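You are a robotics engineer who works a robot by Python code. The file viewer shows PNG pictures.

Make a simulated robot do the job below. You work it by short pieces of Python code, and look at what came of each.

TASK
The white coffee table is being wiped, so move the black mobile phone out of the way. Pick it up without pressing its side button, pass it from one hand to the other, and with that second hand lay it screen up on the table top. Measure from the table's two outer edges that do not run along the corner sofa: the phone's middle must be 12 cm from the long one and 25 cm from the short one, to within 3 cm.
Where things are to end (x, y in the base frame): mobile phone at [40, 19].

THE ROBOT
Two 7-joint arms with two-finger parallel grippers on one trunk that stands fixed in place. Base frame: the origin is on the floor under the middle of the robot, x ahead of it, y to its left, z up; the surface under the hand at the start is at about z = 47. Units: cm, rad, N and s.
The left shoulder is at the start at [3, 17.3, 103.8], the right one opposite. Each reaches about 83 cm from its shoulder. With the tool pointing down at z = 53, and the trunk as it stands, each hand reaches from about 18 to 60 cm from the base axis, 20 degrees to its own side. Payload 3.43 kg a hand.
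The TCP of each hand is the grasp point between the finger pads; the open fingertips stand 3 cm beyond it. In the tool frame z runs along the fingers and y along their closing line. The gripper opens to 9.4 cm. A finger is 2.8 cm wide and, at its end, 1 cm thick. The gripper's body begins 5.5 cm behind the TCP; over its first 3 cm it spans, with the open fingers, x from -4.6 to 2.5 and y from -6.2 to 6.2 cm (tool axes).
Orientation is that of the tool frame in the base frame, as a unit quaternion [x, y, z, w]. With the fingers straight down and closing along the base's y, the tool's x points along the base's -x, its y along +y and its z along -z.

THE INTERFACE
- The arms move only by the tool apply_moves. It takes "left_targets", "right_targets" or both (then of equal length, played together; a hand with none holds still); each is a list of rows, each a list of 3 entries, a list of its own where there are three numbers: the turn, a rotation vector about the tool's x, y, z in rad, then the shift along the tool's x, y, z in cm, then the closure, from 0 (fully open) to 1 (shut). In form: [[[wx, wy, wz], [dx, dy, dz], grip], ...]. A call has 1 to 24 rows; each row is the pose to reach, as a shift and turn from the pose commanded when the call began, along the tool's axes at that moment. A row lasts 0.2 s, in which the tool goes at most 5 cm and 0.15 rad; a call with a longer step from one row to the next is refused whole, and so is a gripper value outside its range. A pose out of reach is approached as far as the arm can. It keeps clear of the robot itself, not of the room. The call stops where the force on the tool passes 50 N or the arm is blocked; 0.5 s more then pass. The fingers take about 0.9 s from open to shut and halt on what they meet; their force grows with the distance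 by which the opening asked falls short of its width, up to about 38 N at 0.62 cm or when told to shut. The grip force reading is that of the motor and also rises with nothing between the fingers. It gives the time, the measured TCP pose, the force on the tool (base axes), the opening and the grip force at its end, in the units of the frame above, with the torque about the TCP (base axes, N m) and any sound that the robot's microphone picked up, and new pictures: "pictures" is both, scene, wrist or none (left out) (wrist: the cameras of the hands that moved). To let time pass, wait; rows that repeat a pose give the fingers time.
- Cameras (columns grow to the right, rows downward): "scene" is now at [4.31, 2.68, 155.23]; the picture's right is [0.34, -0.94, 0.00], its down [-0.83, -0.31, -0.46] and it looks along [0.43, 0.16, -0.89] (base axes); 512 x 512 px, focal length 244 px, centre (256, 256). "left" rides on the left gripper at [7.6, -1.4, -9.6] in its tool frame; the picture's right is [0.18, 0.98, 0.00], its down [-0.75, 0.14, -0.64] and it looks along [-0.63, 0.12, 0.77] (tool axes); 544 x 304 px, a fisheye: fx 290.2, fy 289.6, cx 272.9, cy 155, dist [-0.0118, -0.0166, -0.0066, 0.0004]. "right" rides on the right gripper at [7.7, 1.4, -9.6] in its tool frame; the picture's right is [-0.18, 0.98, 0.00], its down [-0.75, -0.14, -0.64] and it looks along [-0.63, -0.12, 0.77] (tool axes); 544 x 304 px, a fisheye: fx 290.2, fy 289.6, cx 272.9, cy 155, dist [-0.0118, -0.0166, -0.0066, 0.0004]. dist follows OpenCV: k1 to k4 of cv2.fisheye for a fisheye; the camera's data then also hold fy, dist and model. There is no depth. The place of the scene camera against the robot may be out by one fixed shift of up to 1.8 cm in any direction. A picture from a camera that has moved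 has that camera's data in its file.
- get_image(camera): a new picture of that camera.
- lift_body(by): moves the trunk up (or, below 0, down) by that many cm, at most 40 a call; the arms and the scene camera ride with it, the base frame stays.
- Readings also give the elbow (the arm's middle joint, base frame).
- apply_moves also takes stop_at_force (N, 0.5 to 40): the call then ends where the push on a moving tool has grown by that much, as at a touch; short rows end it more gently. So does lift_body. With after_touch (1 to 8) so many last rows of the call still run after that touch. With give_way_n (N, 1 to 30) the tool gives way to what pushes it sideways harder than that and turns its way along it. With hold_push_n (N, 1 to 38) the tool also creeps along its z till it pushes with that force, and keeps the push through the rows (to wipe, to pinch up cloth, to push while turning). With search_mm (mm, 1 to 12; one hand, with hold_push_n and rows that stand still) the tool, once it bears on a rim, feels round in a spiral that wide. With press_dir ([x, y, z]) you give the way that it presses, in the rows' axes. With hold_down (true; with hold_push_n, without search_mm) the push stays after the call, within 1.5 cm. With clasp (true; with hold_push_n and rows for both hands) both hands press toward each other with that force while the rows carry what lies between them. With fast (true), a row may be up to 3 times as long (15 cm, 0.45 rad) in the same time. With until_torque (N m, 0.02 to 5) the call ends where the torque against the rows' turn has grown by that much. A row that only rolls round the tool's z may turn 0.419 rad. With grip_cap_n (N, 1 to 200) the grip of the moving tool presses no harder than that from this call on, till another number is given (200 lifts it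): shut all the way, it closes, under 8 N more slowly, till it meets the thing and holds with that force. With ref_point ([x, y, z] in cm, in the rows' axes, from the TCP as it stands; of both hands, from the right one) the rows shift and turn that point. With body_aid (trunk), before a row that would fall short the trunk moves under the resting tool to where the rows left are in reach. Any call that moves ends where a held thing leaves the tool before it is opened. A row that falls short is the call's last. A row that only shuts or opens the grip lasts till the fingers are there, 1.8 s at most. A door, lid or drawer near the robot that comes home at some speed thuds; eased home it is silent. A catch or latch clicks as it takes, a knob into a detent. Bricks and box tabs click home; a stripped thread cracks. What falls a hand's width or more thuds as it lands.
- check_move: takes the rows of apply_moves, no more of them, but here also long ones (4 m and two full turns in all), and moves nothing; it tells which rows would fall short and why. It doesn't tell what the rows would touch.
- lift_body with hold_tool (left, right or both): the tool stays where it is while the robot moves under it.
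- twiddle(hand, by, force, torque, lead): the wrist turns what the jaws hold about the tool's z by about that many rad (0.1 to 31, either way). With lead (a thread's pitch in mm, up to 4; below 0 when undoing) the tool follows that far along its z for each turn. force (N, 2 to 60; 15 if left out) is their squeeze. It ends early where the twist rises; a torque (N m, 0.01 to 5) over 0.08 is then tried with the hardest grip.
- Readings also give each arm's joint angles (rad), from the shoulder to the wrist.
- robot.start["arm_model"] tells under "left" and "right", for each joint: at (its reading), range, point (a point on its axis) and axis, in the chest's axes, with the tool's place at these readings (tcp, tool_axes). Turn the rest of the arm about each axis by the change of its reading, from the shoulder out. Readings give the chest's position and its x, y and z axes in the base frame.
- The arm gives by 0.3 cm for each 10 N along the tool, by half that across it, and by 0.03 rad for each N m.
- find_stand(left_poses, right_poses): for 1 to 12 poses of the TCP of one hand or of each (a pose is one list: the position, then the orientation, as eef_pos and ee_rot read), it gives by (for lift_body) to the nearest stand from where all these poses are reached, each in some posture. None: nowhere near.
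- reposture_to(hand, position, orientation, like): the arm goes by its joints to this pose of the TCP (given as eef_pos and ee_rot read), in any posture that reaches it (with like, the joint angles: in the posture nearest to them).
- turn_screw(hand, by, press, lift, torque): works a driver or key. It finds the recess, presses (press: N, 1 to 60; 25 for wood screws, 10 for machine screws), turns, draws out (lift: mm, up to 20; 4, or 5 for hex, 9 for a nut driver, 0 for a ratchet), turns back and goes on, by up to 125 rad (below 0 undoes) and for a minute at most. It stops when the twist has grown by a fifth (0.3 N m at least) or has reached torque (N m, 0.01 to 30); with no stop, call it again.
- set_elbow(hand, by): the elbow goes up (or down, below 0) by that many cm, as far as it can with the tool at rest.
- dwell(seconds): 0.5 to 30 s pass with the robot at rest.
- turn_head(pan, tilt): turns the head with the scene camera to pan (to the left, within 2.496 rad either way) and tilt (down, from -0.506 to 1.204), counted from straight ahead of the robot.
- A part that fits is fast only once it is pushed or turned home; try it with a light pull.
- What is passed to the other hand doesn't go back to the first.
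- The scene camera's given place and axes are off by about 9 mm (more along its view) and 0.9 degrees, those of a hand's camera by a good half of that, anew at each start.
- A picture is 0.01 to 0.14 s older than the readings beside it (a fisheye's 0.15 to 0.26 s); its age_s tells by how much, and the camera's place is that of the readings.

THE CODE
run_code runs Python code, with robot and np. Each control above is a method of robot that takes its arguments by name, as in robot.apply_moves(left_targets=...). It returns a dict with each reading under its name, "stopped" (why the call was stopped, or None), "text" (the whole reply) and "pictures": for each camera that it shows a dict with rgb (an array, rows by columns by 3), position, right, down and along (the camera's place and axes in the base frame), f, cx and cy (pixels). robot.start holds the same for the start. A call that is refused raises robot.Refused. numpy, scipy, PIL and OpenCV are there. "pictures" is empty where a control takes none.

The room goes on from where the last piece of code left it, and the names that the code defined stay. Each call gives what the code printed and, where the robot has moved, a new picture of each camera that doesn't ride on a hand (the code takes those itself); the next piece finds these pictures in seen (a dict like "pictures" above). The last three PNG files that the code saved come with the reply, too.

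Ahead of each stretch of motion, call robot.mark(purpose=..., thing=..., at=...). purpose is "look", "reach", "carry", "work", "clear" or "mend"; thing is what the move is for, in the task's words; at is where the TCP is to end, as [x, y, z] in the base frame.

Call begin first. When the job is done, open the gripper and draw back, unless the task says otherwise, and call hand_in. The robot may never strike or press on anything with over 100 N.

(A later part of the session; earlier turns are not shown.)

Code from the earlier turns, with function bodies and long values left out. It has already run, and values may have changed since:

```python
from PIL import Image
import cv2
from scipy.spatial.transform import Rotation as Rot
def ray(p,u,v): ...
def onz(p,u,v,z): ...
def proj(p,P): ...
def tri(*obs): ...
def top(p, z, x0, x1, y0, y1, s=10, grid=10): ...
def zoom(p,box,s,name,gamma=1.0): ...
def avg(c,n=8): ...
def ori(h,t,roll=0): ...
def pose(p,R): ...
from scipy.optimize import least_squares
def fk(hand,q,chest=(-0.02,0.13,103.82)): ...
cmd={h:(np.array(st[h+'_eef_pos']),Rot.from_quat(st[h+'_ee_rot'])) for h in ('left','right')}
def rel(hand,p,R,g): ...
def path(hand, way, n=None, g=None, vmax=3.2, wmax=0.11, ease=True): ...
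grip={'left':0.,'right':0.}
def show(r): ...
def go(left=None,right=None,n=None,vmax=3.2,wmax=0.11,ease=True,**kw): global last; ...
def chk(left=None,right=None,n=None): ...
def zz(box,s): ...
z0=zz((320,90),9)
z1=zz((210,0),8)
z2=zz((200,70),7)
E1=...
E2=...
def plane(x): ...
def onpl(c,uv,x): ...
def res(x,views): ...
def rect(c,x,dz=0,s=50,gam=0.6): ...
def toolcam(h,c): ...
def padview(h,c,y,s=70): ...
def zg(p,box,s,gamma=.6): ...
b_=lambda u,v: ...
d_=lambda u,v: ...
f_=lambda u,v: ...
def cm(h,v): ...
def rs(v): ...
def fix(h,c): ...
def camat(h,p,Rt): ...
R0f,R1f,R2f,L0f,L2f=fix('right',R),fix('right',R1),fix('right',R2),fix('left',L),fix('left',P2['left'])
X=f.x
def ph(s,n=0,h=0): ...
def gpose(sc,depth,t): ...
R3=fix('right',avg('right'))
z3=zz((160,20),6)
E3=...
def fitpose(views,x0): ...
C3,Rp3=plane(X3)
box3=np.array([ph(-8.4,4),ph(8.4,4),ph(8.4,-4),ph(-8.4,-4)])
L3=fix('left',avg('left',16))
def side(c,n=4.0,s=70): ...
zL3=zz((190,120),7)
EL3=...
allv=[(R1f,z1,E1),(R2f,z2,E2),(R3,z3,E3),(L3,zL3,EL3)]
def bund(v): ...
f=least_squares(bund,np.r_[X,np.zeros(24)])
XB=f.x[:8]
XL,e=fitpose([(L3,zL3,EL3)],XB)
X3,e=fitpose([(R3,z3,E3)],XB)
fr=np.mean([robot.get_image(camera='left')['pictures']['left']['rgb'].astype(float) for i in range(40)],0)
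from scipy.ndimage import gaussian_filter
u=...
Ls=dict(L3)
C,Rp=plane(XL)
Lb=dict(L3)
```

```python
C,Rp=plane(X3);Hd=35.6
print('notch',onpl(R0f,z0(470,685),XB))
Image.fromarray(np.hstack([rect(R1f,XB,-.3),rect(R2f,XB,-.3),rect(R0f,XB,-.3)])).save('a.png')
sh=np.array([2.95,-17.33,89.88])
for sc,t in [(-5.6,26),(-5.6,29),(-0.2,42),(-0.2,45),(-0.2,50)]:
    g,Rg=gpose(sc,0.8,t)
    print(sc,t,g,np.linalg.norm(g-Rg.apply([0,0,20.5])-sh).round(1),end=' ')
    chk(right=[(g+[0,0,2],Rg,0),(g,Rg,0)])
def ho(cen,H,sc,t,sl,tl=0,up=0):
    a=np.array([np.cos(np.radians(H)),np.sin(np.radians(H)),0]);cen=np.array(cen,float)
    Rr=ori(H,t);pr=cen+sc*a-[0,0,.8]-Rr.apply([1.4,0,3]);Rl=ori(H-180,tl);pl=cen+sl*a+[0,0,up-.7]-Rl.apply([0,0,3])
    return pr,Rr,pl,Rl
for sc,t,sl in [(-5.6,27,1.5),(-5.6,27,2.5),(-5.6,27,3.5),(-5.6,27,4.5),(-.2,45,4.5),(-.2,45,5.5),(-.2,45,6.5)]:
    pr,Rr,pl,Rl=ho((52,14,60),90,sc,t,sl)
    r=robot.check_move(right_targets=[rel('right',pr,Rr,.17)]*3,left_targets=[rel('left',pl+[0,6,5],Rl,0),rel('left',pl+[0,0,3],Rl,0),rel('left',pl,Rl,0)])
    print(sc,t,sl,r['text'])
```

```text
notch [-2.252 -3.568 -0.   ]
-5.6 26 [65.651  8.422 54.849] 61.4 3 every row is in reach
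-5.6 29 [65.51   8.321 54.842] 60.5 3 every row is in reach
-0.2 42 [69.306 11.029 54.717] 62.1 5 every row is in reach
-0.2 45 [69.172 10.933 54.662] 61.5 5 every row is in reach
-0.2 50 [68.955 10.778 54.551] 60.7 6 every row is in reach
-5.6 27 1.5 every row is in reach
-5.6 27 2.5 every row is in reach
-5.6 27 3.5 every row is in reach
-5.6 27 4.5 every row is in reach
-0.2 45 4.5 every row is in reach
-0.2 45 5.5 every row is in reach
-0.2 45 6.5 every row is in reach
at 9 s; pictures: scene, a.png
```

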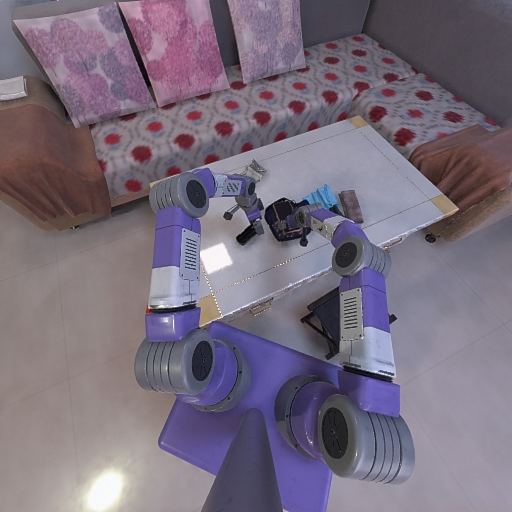

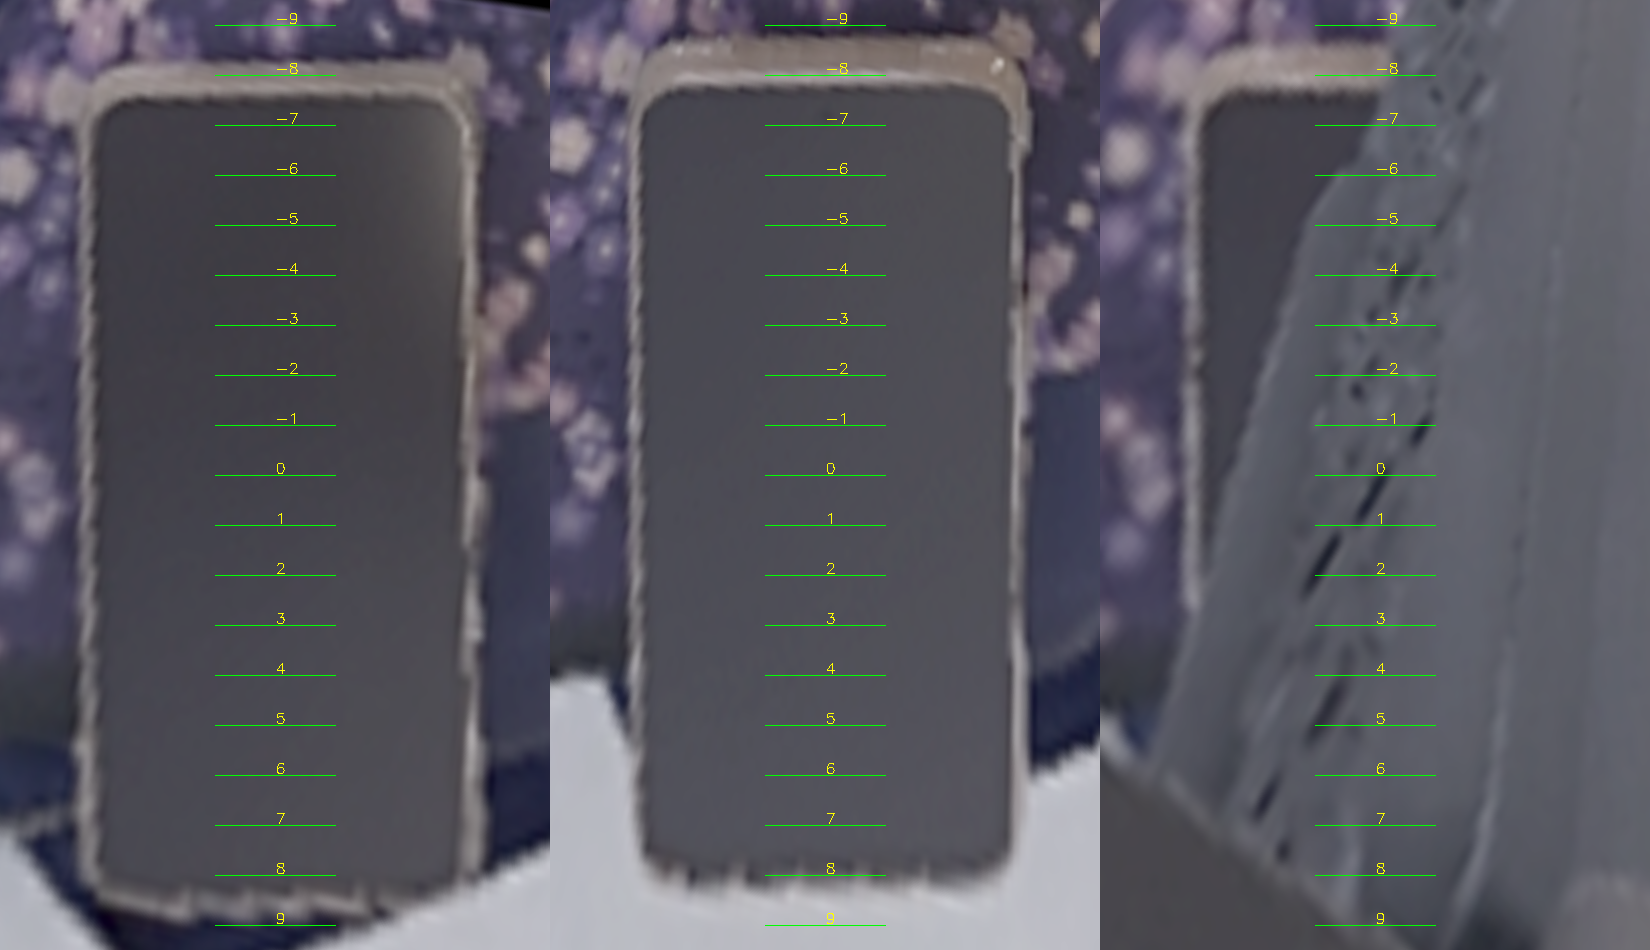

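```python
off=cmd['right'][0]-R3['tcp'];print(off)
g,Rg=gpose(0.0,-0.7,48)
robot.mark(purpose='reach',thing='black mobile phone',at=[69.2,10.9,54.6])
r=go(right=[(g+off,Rg,0)],n=7)
R4=fix('right',avg('right'));L4=fix('left',avg('left'))
print(R4['tcp'],g)
def draw(c,x,box,s,name=None,gamma=.6):
    a=zg(c,box,s,gamma);Cc,Rr=plane(x);l,w=x[6]/2,x[7]/2
    for A,B in [((-l,-w),(l,-w)),((-l,w),(l,w)),((-l,-w),(-l,w)),((l,-w),(l,w))]:
        for t in np.linspace(0,1,17):
            q=np.array(A)*(1-t)+np.array(B)*t;uv=(proj(c,Cc+Rr@np.r_[q,0])[0]+.5-box[:2])*s
            cv2.circle(a,tuple(int(round(v)) for v in uv),1,(0,255,0),-1)
    if name: Image.fromarray(a).save(name)
    return a
draw(R4,X3,(60,0,440,200),4,'a.png')
zoom(L4,(190,120,390,220),7,'b.png',0.7)
```

```text
[ 0.157  0.268 -0.181]
t 10.9 stopped None
left [57.95, 22.03, 60.81] z [ 0.134 -0.159 -0.978] y [0.766 0.643 0.001] F [0.2, 0.8, -0.3] T [0.03, 0.01, 0.0] w 9.39 gf 0.0 q [0.286, 1.056, 0.147, 1.307, -0.466, 0.66, -0.766] elb [31.69, 29.47, 98.98]
right [69.36, 11.13, 55.92] z [ 0.599  0.436 -0.672] y [-0.589  0.808 -0.001] F [-0.5, 0.2, 0.9] T [0.0, 0.0, 0.02] w 9.4 gf 0.1 q [-0.108, 1.702, 0.295, 0.667, -0.744, 0.141, -0.075] elb [34.16, -10.58, 84.2]
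chest [-0.05, -0.01, 89.88] [("right joints allow a turn about the tool's z of", [4.363, -3.316])]
[69.316 11.266 55.888] [69.197 10.96  56.099]
at 11 s; pictures: scene, a.png, b.png
```

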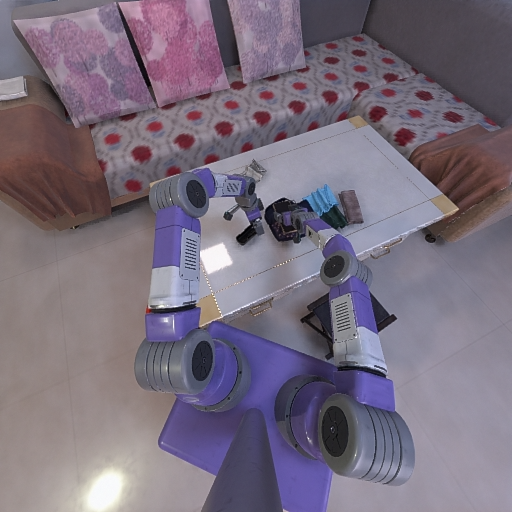

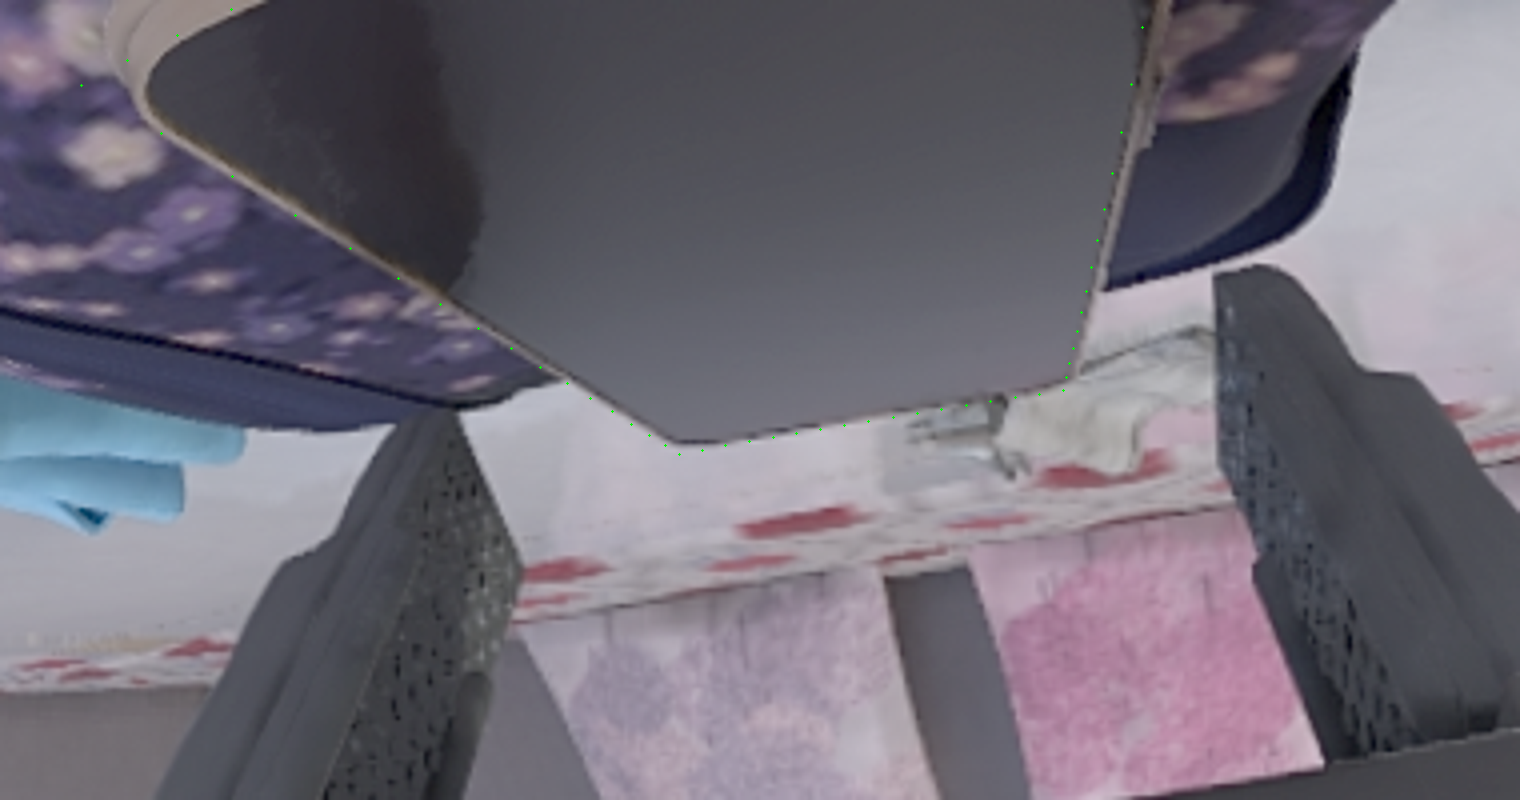

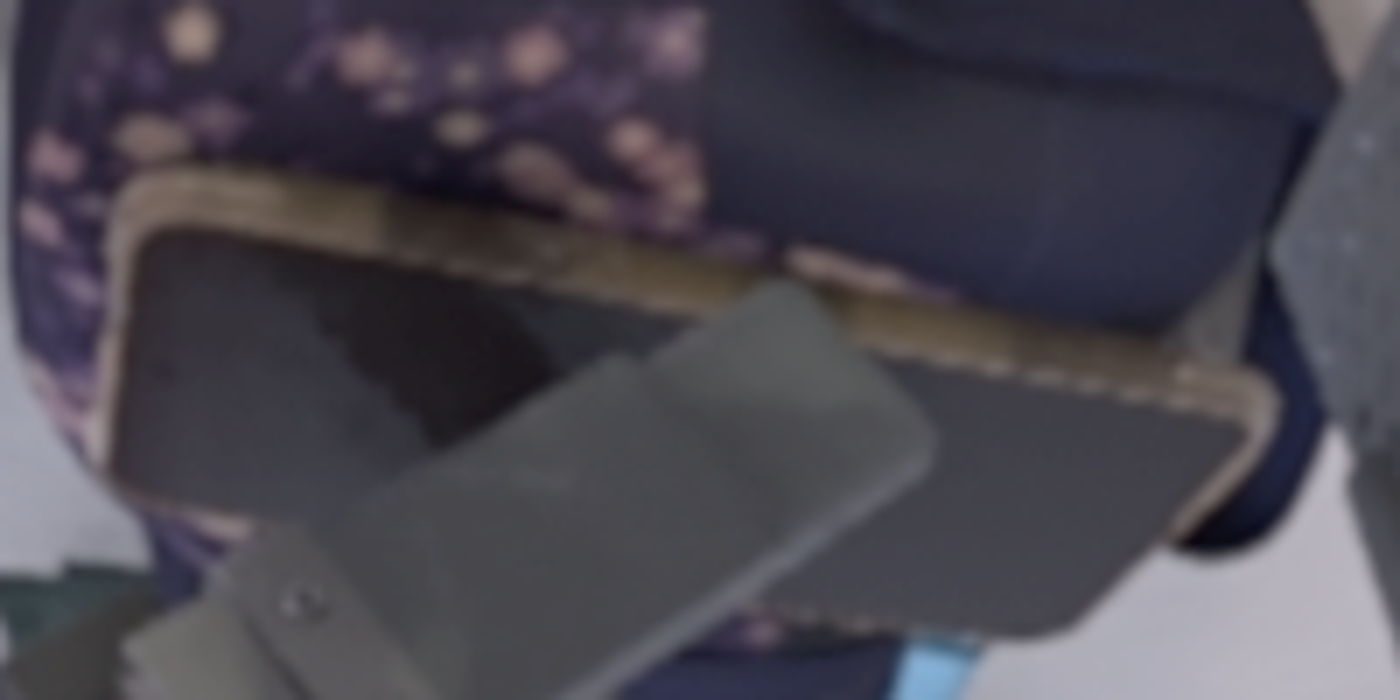

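```python
z4=zz((60,0),4)
E4={'top':[(240,15)],'R':[(1149,20),(1130,120),(1107,220),(1078,350)],'Lf':[(190,145),(350,244),(500,334),(640,422)],'bot':[(740,438),(870,414),(1030,387)]}
def fitp(views,x0,sig=(.3,.3,.3,.7,.7,.7)):
    f=least_squares(lambda v:np.r_[res(np.r_[v,x0[6:]],views)/.05,(v-x0[:6])/np.array(sig)],x0[:6]);return np.r_[f.x,x0[6:]],np.abs(f.fun).max()
X4,e=fitp([(R4,z4,E4)],X3);print(X4,e)
C4,Rp4=plane(X4)
for sy in (-1,1): print(Rp4.T@(R4['tcp']+R4['Rt'].apply([1.4,4.7*sy,3])-C4))
Xk=X4.copy();Xk[2]-=.4
print('key',onpl(R4,z4(1162,60),Xk),onpl(R4,z4(1150,146),Xk))
print('flowers',[Rp4.T@(tri((R2f,*z2(*a)),(R4,*z4(*b)))[0]-C4) for a,b in [((275,573),(367,305)),((175,493),(210,281)),((323,722),(475,385)),((1038,378),(1275,68))]])
```

```text
[70.223 11.81  52.297 35.695  0.381 -0.839 15.804  7.257] 0.7755636253463811
[ 0.232 -4.628  0.487]
[0.221 4.772 0.597]
key [-3.502  3.99  -0.   ] [-1.497  4.103  0.   ]
flowers [array([-0.421, -5.655, -1.024]), array([-2.812, -6.449, -0.905]), array([ 3.571, -5.986, -0.852]), array([-2.257,  5.558, -0.869])]
at 11 s; pictures: none, as the robot has not moved
```

```python
p0,Rg=cmd['right']
d=Rp4@np.array([-0.05,-0.07,0])+[0,0,-1.45]
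rows=[rel('right',p0+d*u,Rg,0) for u in (.25,.5,.7,.84,.93,1)]
r=robot.apply_moves(right_targets=rows,stop_at_force=3);show(r)
cmd['right']=(p0+d,Rg) if not r['stopped'] else (np.array(r['right_eef_pos']),Rg)
R5=fix('right',avg('right'));L5=fix('left',avg('left'))
for sy in (-1,1): print(Rp4.T@(R5['tcp']+R5['Rt'].apply([1.4,4.7*sy,3])-C4))
draw(R5,X4,(60,0,440,200),4,'a.png')
zoom(L5,(190,120,390,220),7,'b.png',0.7)
```

```text
t 12.4 stopped None
left [57.95, 22.03, 60.81] z [ 0.134 -0.159 -0.978] y [0.766 0.643 0.001] F [0.0, 0.5, -0.1] T [0.0, -0.02, 0.0] w 9.39 gf 0.1 q [0.286, 1.056, 0.147, 1.307, -0.466, 0.66, -0.766] elb [31.69, 29.47, 98.98]
right [69.39, 11.02, 54.51] z [ 0.6    0.433 -0.673] y [-0.586  0.81  -0.001] F [0.5, -0.7, -0.8] T [-0.03, 0.01, -0.01] w 9.4 gf 0.0 q [-0.089, 1.759, 0.354, 0.597, -0.752, 0.162, -0.138] elb [33.91, -10.55, 82.37]
chest [-0.05, -0.0, 89.88] [("right joints allow a turn about the tool's z of", [4.363, -3.142])]
[-0.072 -4.75  -0.929]
[-0.087  4.649 -0.798]
at 12 s; pictures: scene, a.png, b.png
```

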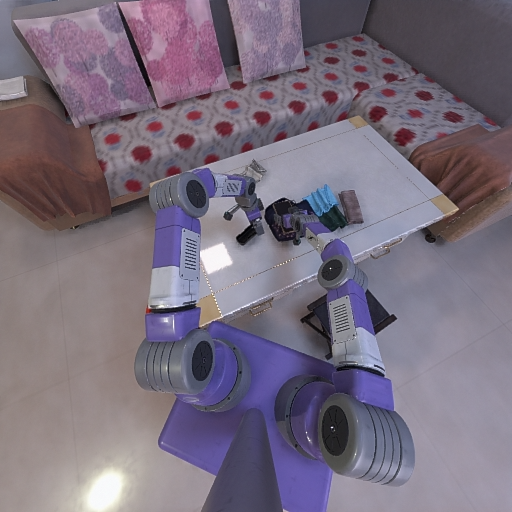

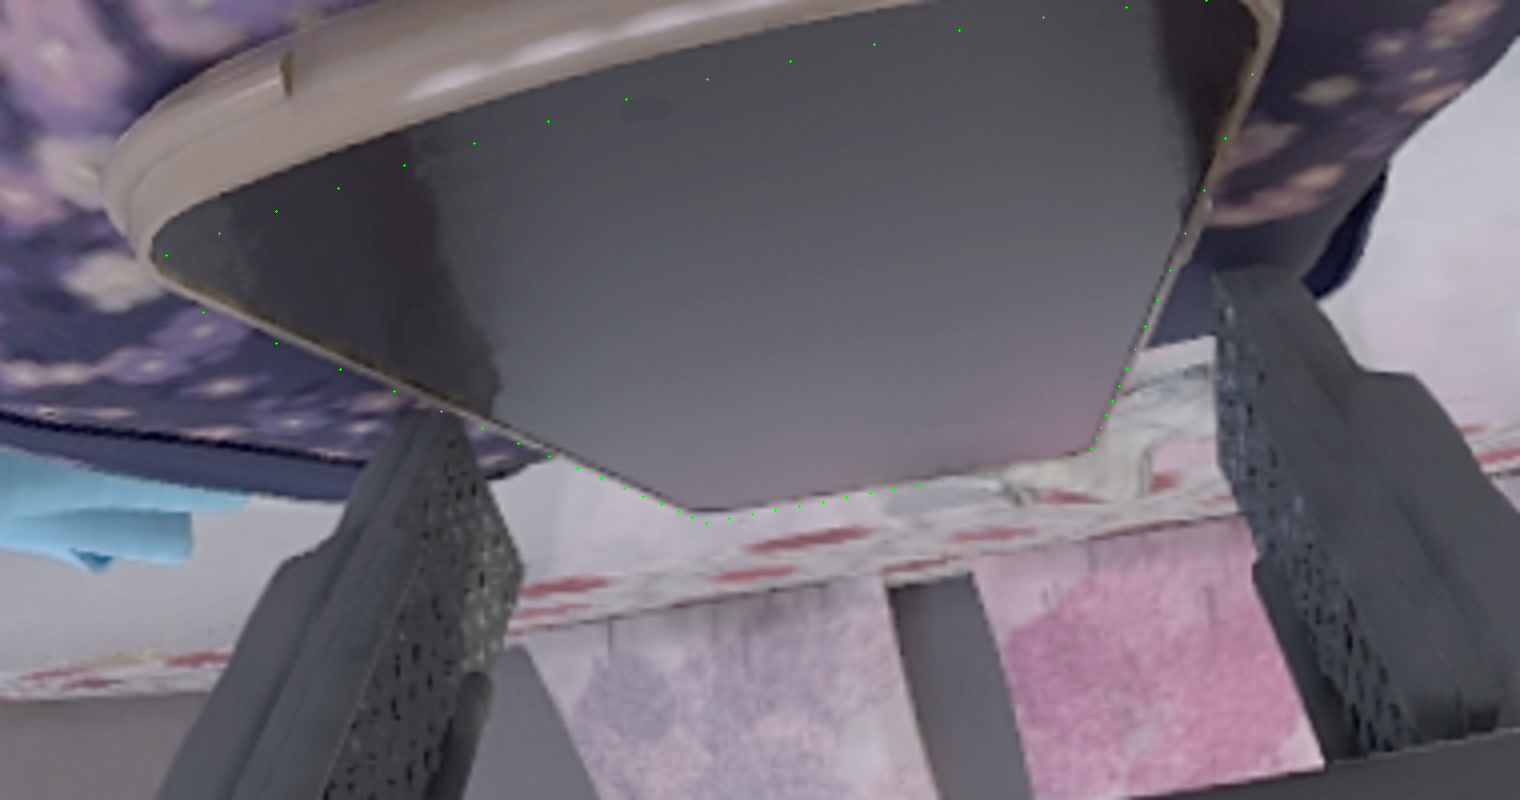

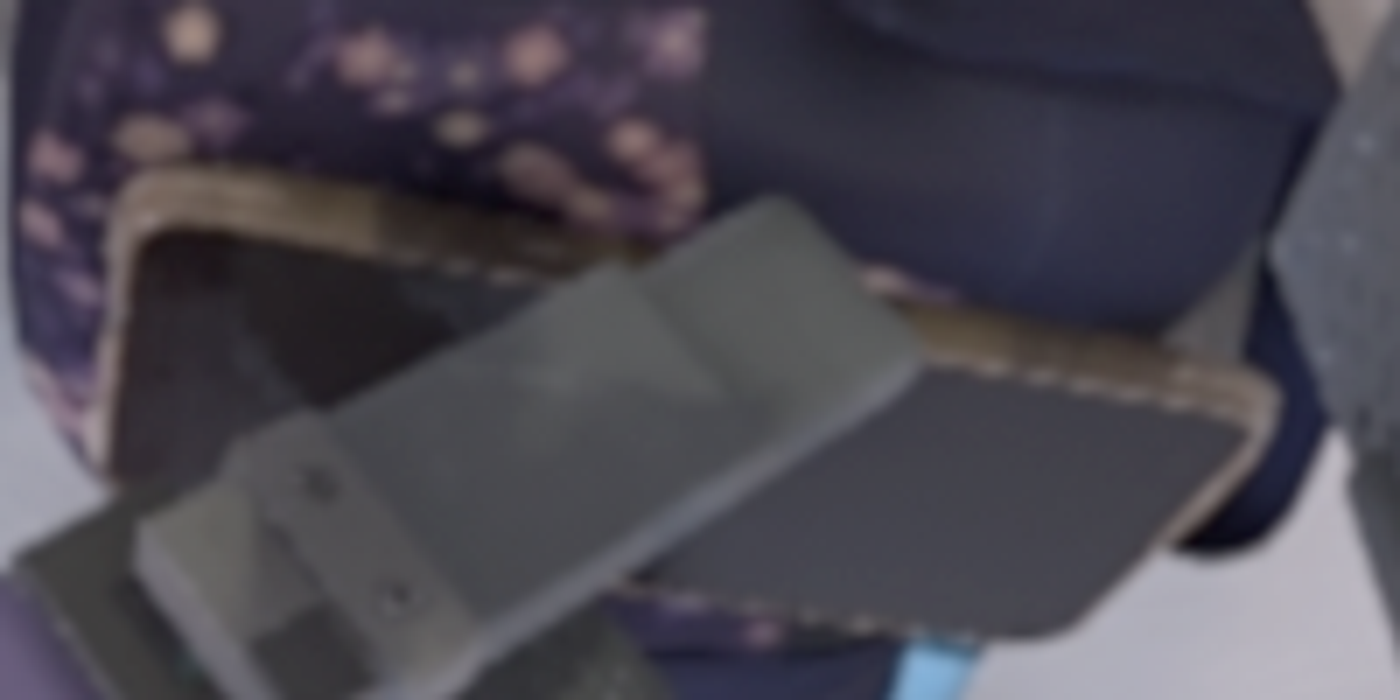

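```python
E5={'top':[(240,186),(400,131),(620,66),(860,11)],'R':[(1246,85),(1210,165),(1160,285),(1105,420)],'Lf':[(200,290),(350,360),(520,436),(660,497)],'bot':[(750,506),(900,480),(1060,455)]}
X5,e=fitp([(R5,z4,E5)],X4);print(X5,e)
C5,Rp5=plane(X5)
for sy in (-1,1): print(Rp5.T@(R5['tcp']+R5['Rt'].apply([1.4,4.7*sy,3])-C5))
# thickness from the near end face
o,dd=ray(R5,*z4(300,25));o=Rp5.T@(o-C5);dd=Rp5.T@dd;print('cam',o,'bottom edge',o+dd*((-8.15-o[0])/dd[0]))
```

```text
[70.016 11.686 52.202 35.575  0.431 -0.506 15.804  7.257] 1.2517238710078082
[ 0.178 -4.775 -0.805]
[ 0.144  4.624 -0.729]
cam [-13.124   1.41    3.295] bottom edge [-8.15  -1.85  -0.828]
at 12 s; pictures: none, as the robot has not moved
```

```python
p0,Rg=cmd['right']
p1=p0+Rp5@np.array([0.05,0.06,0])+[0,0,-0.1]
r=robot.apply_moves(right_targets=[rel('right',p1,Rg,0.08),rel('right',p1,Rg,1)],grip_cap_n=26);show(r)
cmd['right']=(p1,Rg);grip['right']=1
R6=fix('right',avg('right'));L6=fix('left',avg('left'))
zoom(R6,(60,0,440,200),4,'a.png',.6)
zoom(L6,(190,120,390,220),7,'b.png',0.7)
print(r['text'])
```

```text
t 14.5 stopped None
left [57.94, 22.03, 60.81] z [ 0.134 -0.159 -0.978] y [0.766 0.643 0.001] F [-0.6, 0.0, -0.9] T [0.01, 0.0, -0.01] w 9.39 gf 0.0 q [0.286, 1.056, 0.147, 1.307, -0.466, 0.66, -0.766] elb [31.69, 29.47, 98.98]
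right [69.27, 11.08, 54.41] z [ 0.603  0.433 -0.669] y [-0.585  0.811 -0.002] F [1.3, 0.7, 2.6] T [0.0, 0.03, -0.04] w 7.83 gf 22.7 q [-0.091, 1.766, 0.358, 0.586, -0.752, 0.162, -0.141] elb [33.55, -10.37, 82.2]
chest [-0.06, -0.0, 89.88] [("right joints allow a turn about the tool's z of", [4.363, -3.142])]
t: 14.5
left_eef_pos: [57.94, 22.03, 60.81]
left_ee_rot: [0.42, 0.901, -0.044, 0.095]
left_contact_force: [-0.6, 0.0, -0.9]
left_torque: [0.01, 0.0, -0.01]
left_width: 9.39
left_grip_force: 0.0
left_joint angles: [0.286, 1.056, 0.147, 1.307, -0.466, 0.66, -0.766]
left_elbow: [31.69, 29.47, 98.98]
right_eef_pos: [69.27, 11.08, 54.41]
right_ee_rot: [-0.281, 0.869, 0.124, 0.387]
right_contact_force: [1.3, 0.7, 2.6]
right_torque: [0.0, 0.03, -0.04]
right_width: 7.83
right_grip_force: 22.7
right_joint angles: [-0.091, 1.766, 0.358, 0.586, -0.752, 0.162, -0.141]
right_elbow: [33.55, -10.37, 82.2]
right joints allow a turn about the tool's z of: [4.363, -3.142]
trunk travel left (down, up): [-1.5, 39.5]
chest position: [-0.06, -0.0, 89.88]
chest axes: [[1.0, 0.0, 0.0002], [0.0, 1.0, 0.0], [-0.0002, 0.0, 1.0]]
head pan, tilt: [0.351, 1.093]
at 15 s; pictures: scene, a.png, b.png
```

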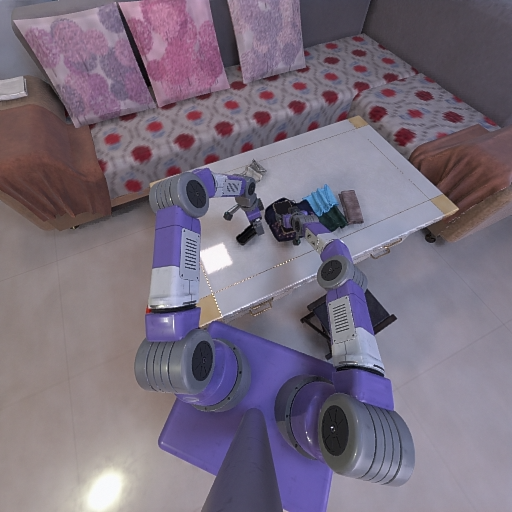

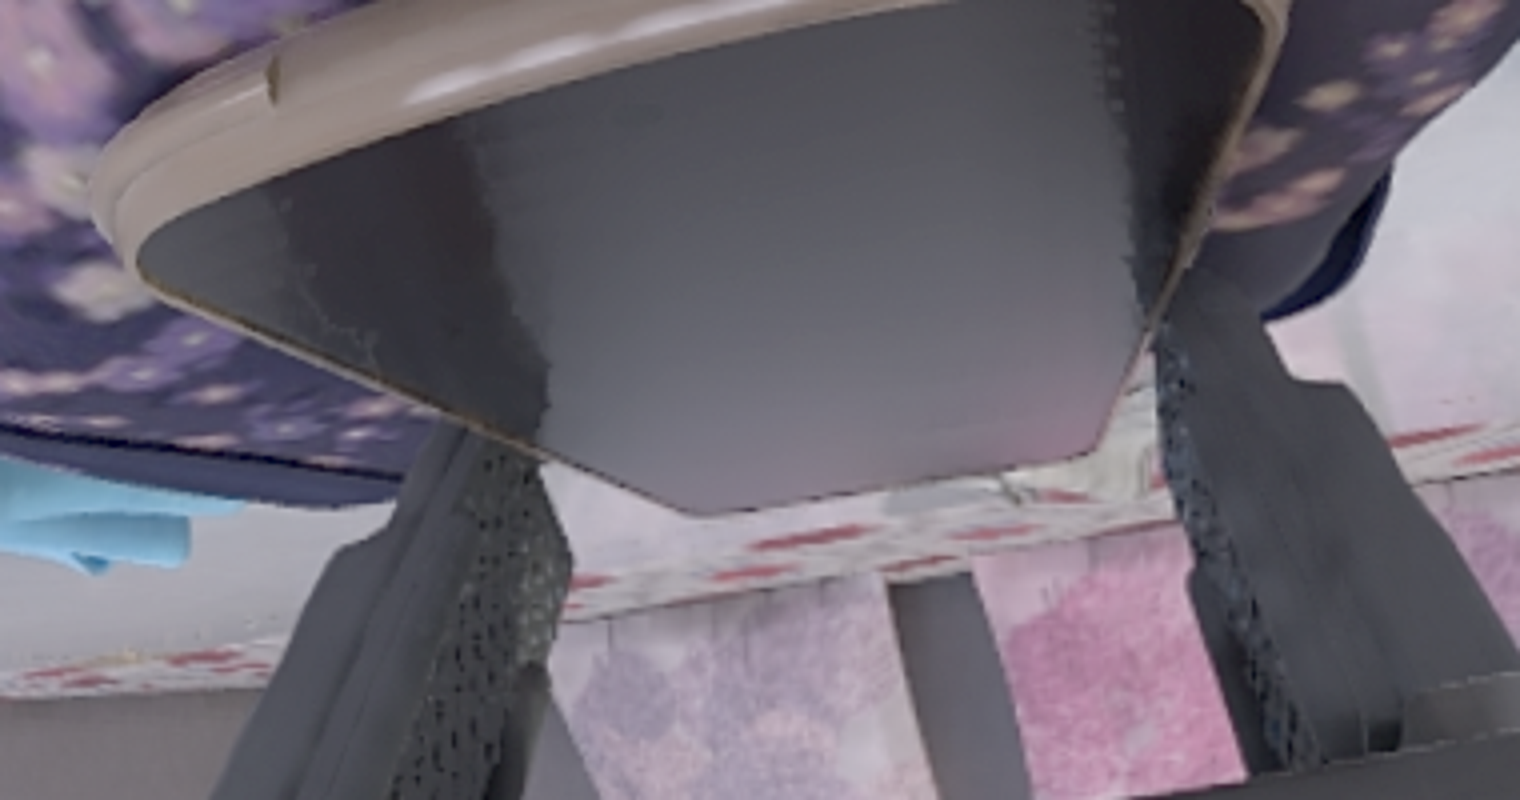

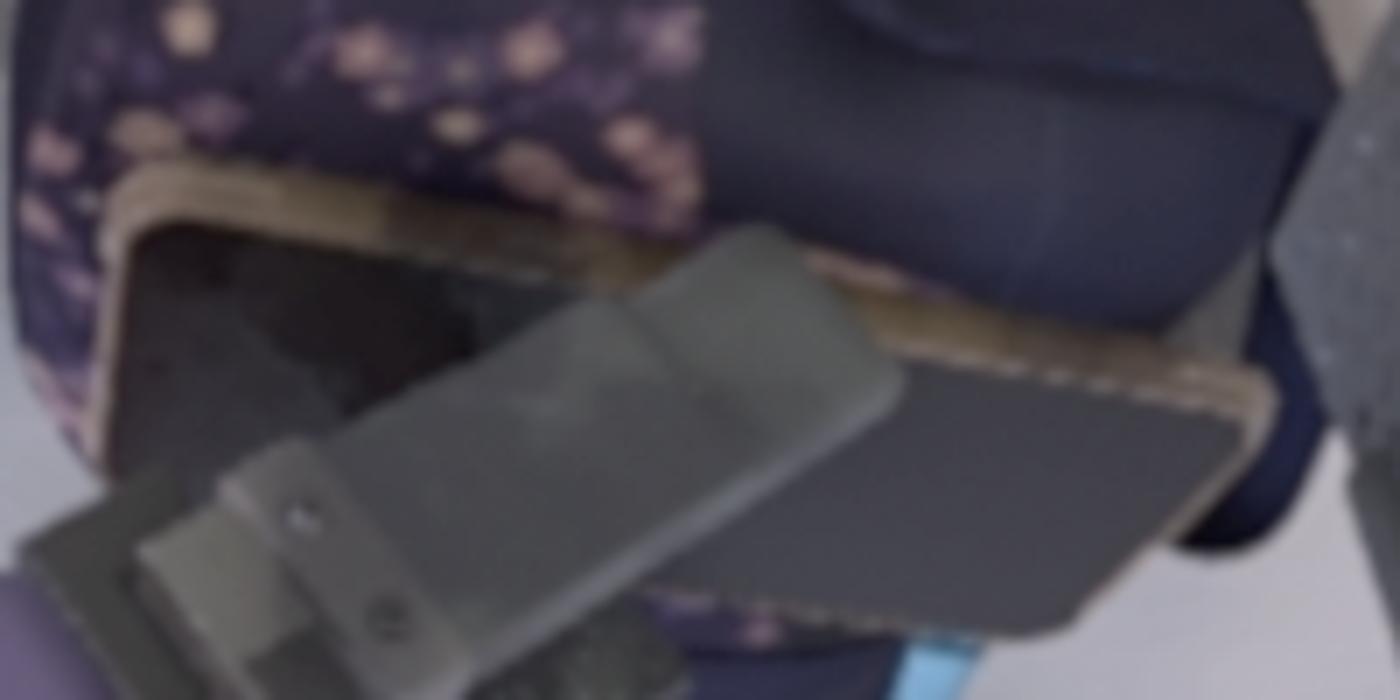

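```python
# phone in the right tool frame
PT_R=R5['Rt'].inv()*Rot.from_matrix(Rp5);PT_p=R5['Rt'].inv().apply(C5-R5['tcp']+[0,0,0.03])
cen=np.array([50,12,57.0]);Rh=Rot.from_euler('Z',90,degrees=True)*PT_R.inv();pH=cen-Rh.apply(PT_p);print(pH,Rh.as_matrix())
robot.mark(purpose='carry',thing='black mobile phone',at=[float(v) for v in pH.round(1)])
p0,Rg=cmd['right']
up=p0+[0,0,4.2]-1.5*Rp5[:,0]
r=go(right=[(up,Rg,1)],left=[((55,21.5,65.5),ori(-66,8),0)],n=6)
R7=fix('right',avg('right',3));L7=fix('left',avg('left',3))
zoom(R7,(60,0,440,200),4,'a.png',.6)
zoom(L7,(0,0,544,304),2,'b.png',0.7)
```

```text
[50.105 10.858 59.246] [[-0.004 -1.    -0.008]
 [-0.667 -0.004  0.745]
 [-0.745  0.008 -0.667]]
t 16.2 stopped None
left [54.99, 21.67, 65.38] z [ 0.06  -0.127 -0.99 ] y [0.913 0.408 0.003] F [-0.9, -0.5, 0.4] T [0.0, 0.0, 0.0] w 9.39 gf 0.0 q [0.271, 0.925, 0.187, 1.435, -0.531, 0.763, -0.944] elb [30.07, 29.77, 103.28]
right [68.05, 10.24, 58.54] z [ 0.603  0.431 -0.672] y [-0.584  0.812 -0.003] F [0.5, 0.5, -1.4] T [0.0, 0.05, 0.03] w 7.83 gf 23.1 q [-0.166, 1.531, 0.105, 0.927, -0.677, 0.017, 0.059] elb [35.06, -11.32, 89.55]
chest [-0.04, -0.0, 89.87] [("left joints allow a turn about the tool's z of", [2.269, -4.887]), ("right joints allow a turn about the tool's z of", [6.283, -5.236])]
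at 16 s; pictures: scene, a.png, b.png
```

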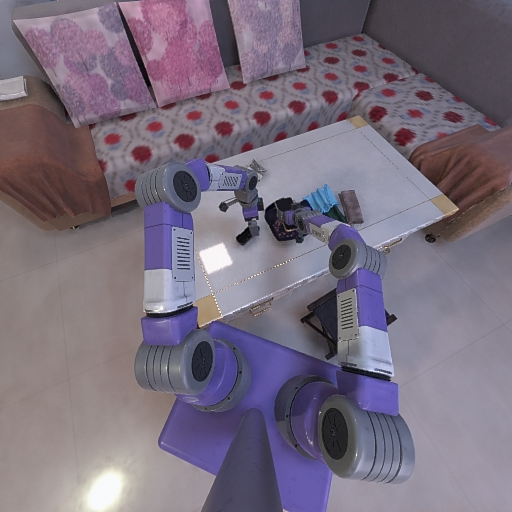

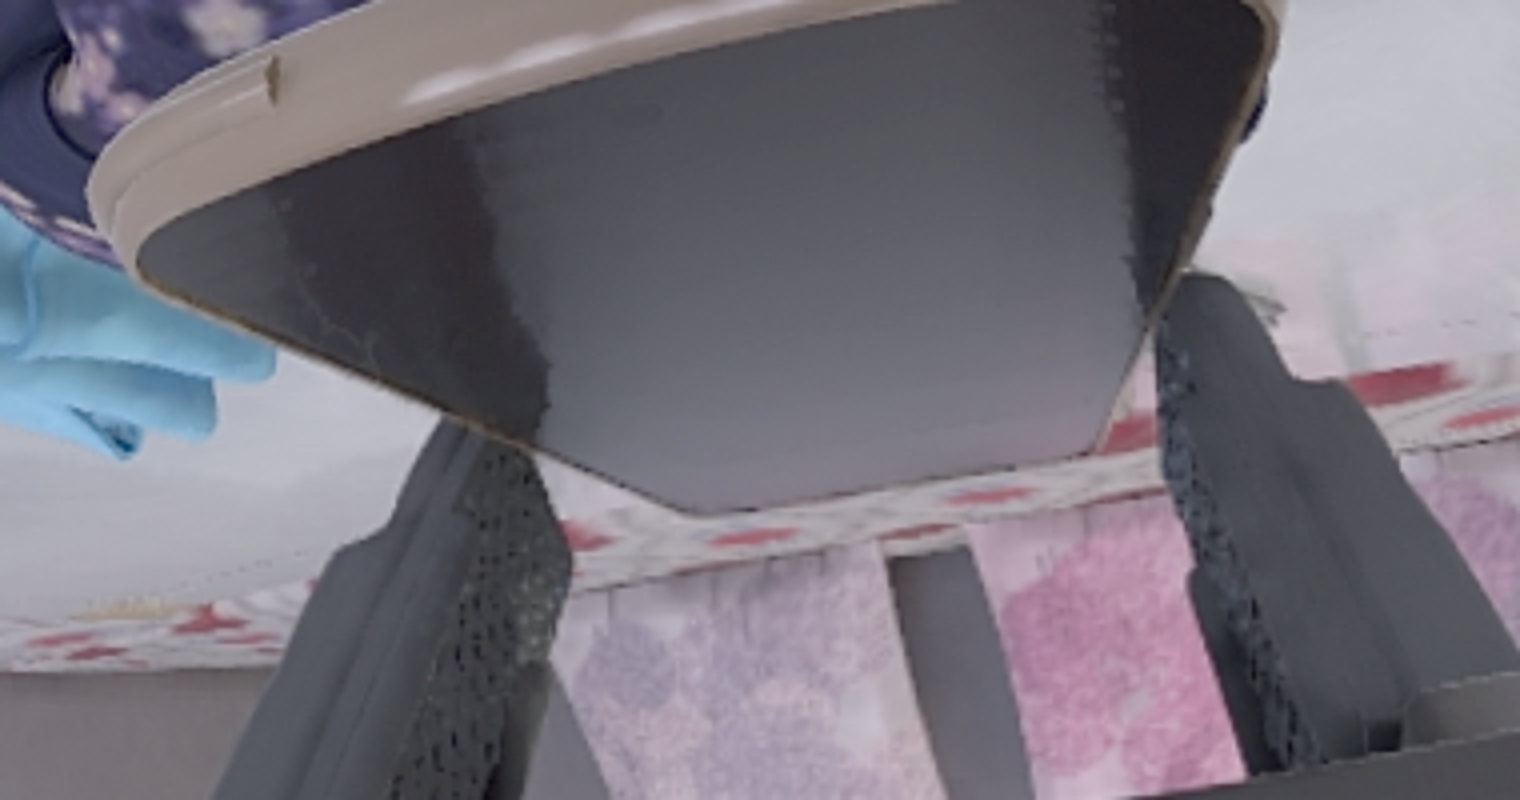

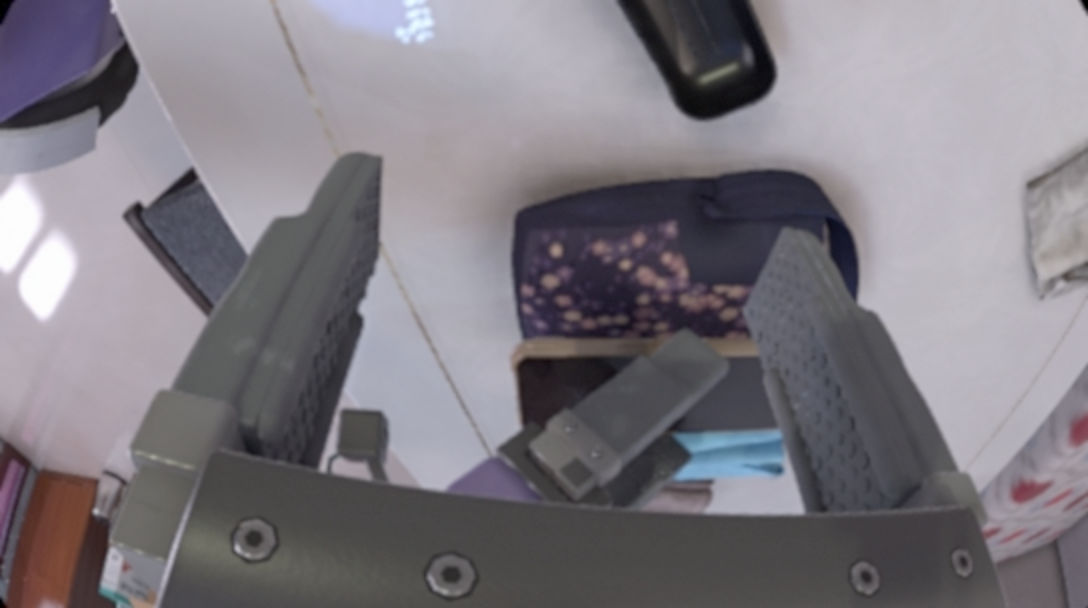

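```python
Rl=ori(-90,3);pl=np.array([50,18.3,63.5])
wr=[(pH,Rh,1)];wl=[(pl,Rl,0)]
t=robot.check_move(right_targets=path('right',wr,14),left_targets=path('left',wl,14))['text'];print(t)
if t.startswith('every'):
    r=go(right=wr,left=wl,n=14)
    R8=fix('right',avg('right',3));L8=fix('left',avg('left',6))
    def phone_from(c,PT_R,PT_p): return np.r_[c['tcp']+c['Rt'].apply(PT_p),(c['Rt']*PT_R).as_euler('ZYX',degrees=True),XB[6:]]
    X8=phone_from(R8,PT_R,PT_p);print(X8)
    zoom(R8,(60,0,440,200),4,'a.png',.6)
    draw(L8,X8,(140,40,440,270),5,'b.png')
```

```text
every row is in reach
t 19.4 stopped None
left [50.07, 18.36, 63.3] z [ 0.    -0.048 -0.999] y [1. 0. 0.] F [0.5, 0.0, 0.4] T [0.0, -0.01, -0.01] w 9.39 gf 0.1 q [0.204, 0.899, 0.169, 1.646, -0.705, 0.702, -1.1] elb [29.96, 27.9, 104.31]
right [50.1, 10.65, 59.18] z [-0.004  0.747 -0.665] y [-1.    -0.002  0.004] F [-0.1, 0.0, -1.9] T [0.01, 0.0, -0.01] w 7.83 gf 23.0 q [0.457, 1.607, 0.949, 1.415, -0.99, 0.606, -1.0] elb [32.95, -27.05, 83.04]
chest [-0.04, -0.0, 89.87] [("left joints allow a turn about the tool's z of", [2.094, -5.411]), ("right joints allow a turn about the tool's z of", [5.411, -2.094])]
[49.845 11.866 57.115 89.92  -0.054 -0.044 15.804  7.257]
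at 19 s; pictures: scene, a.png, b.png
```

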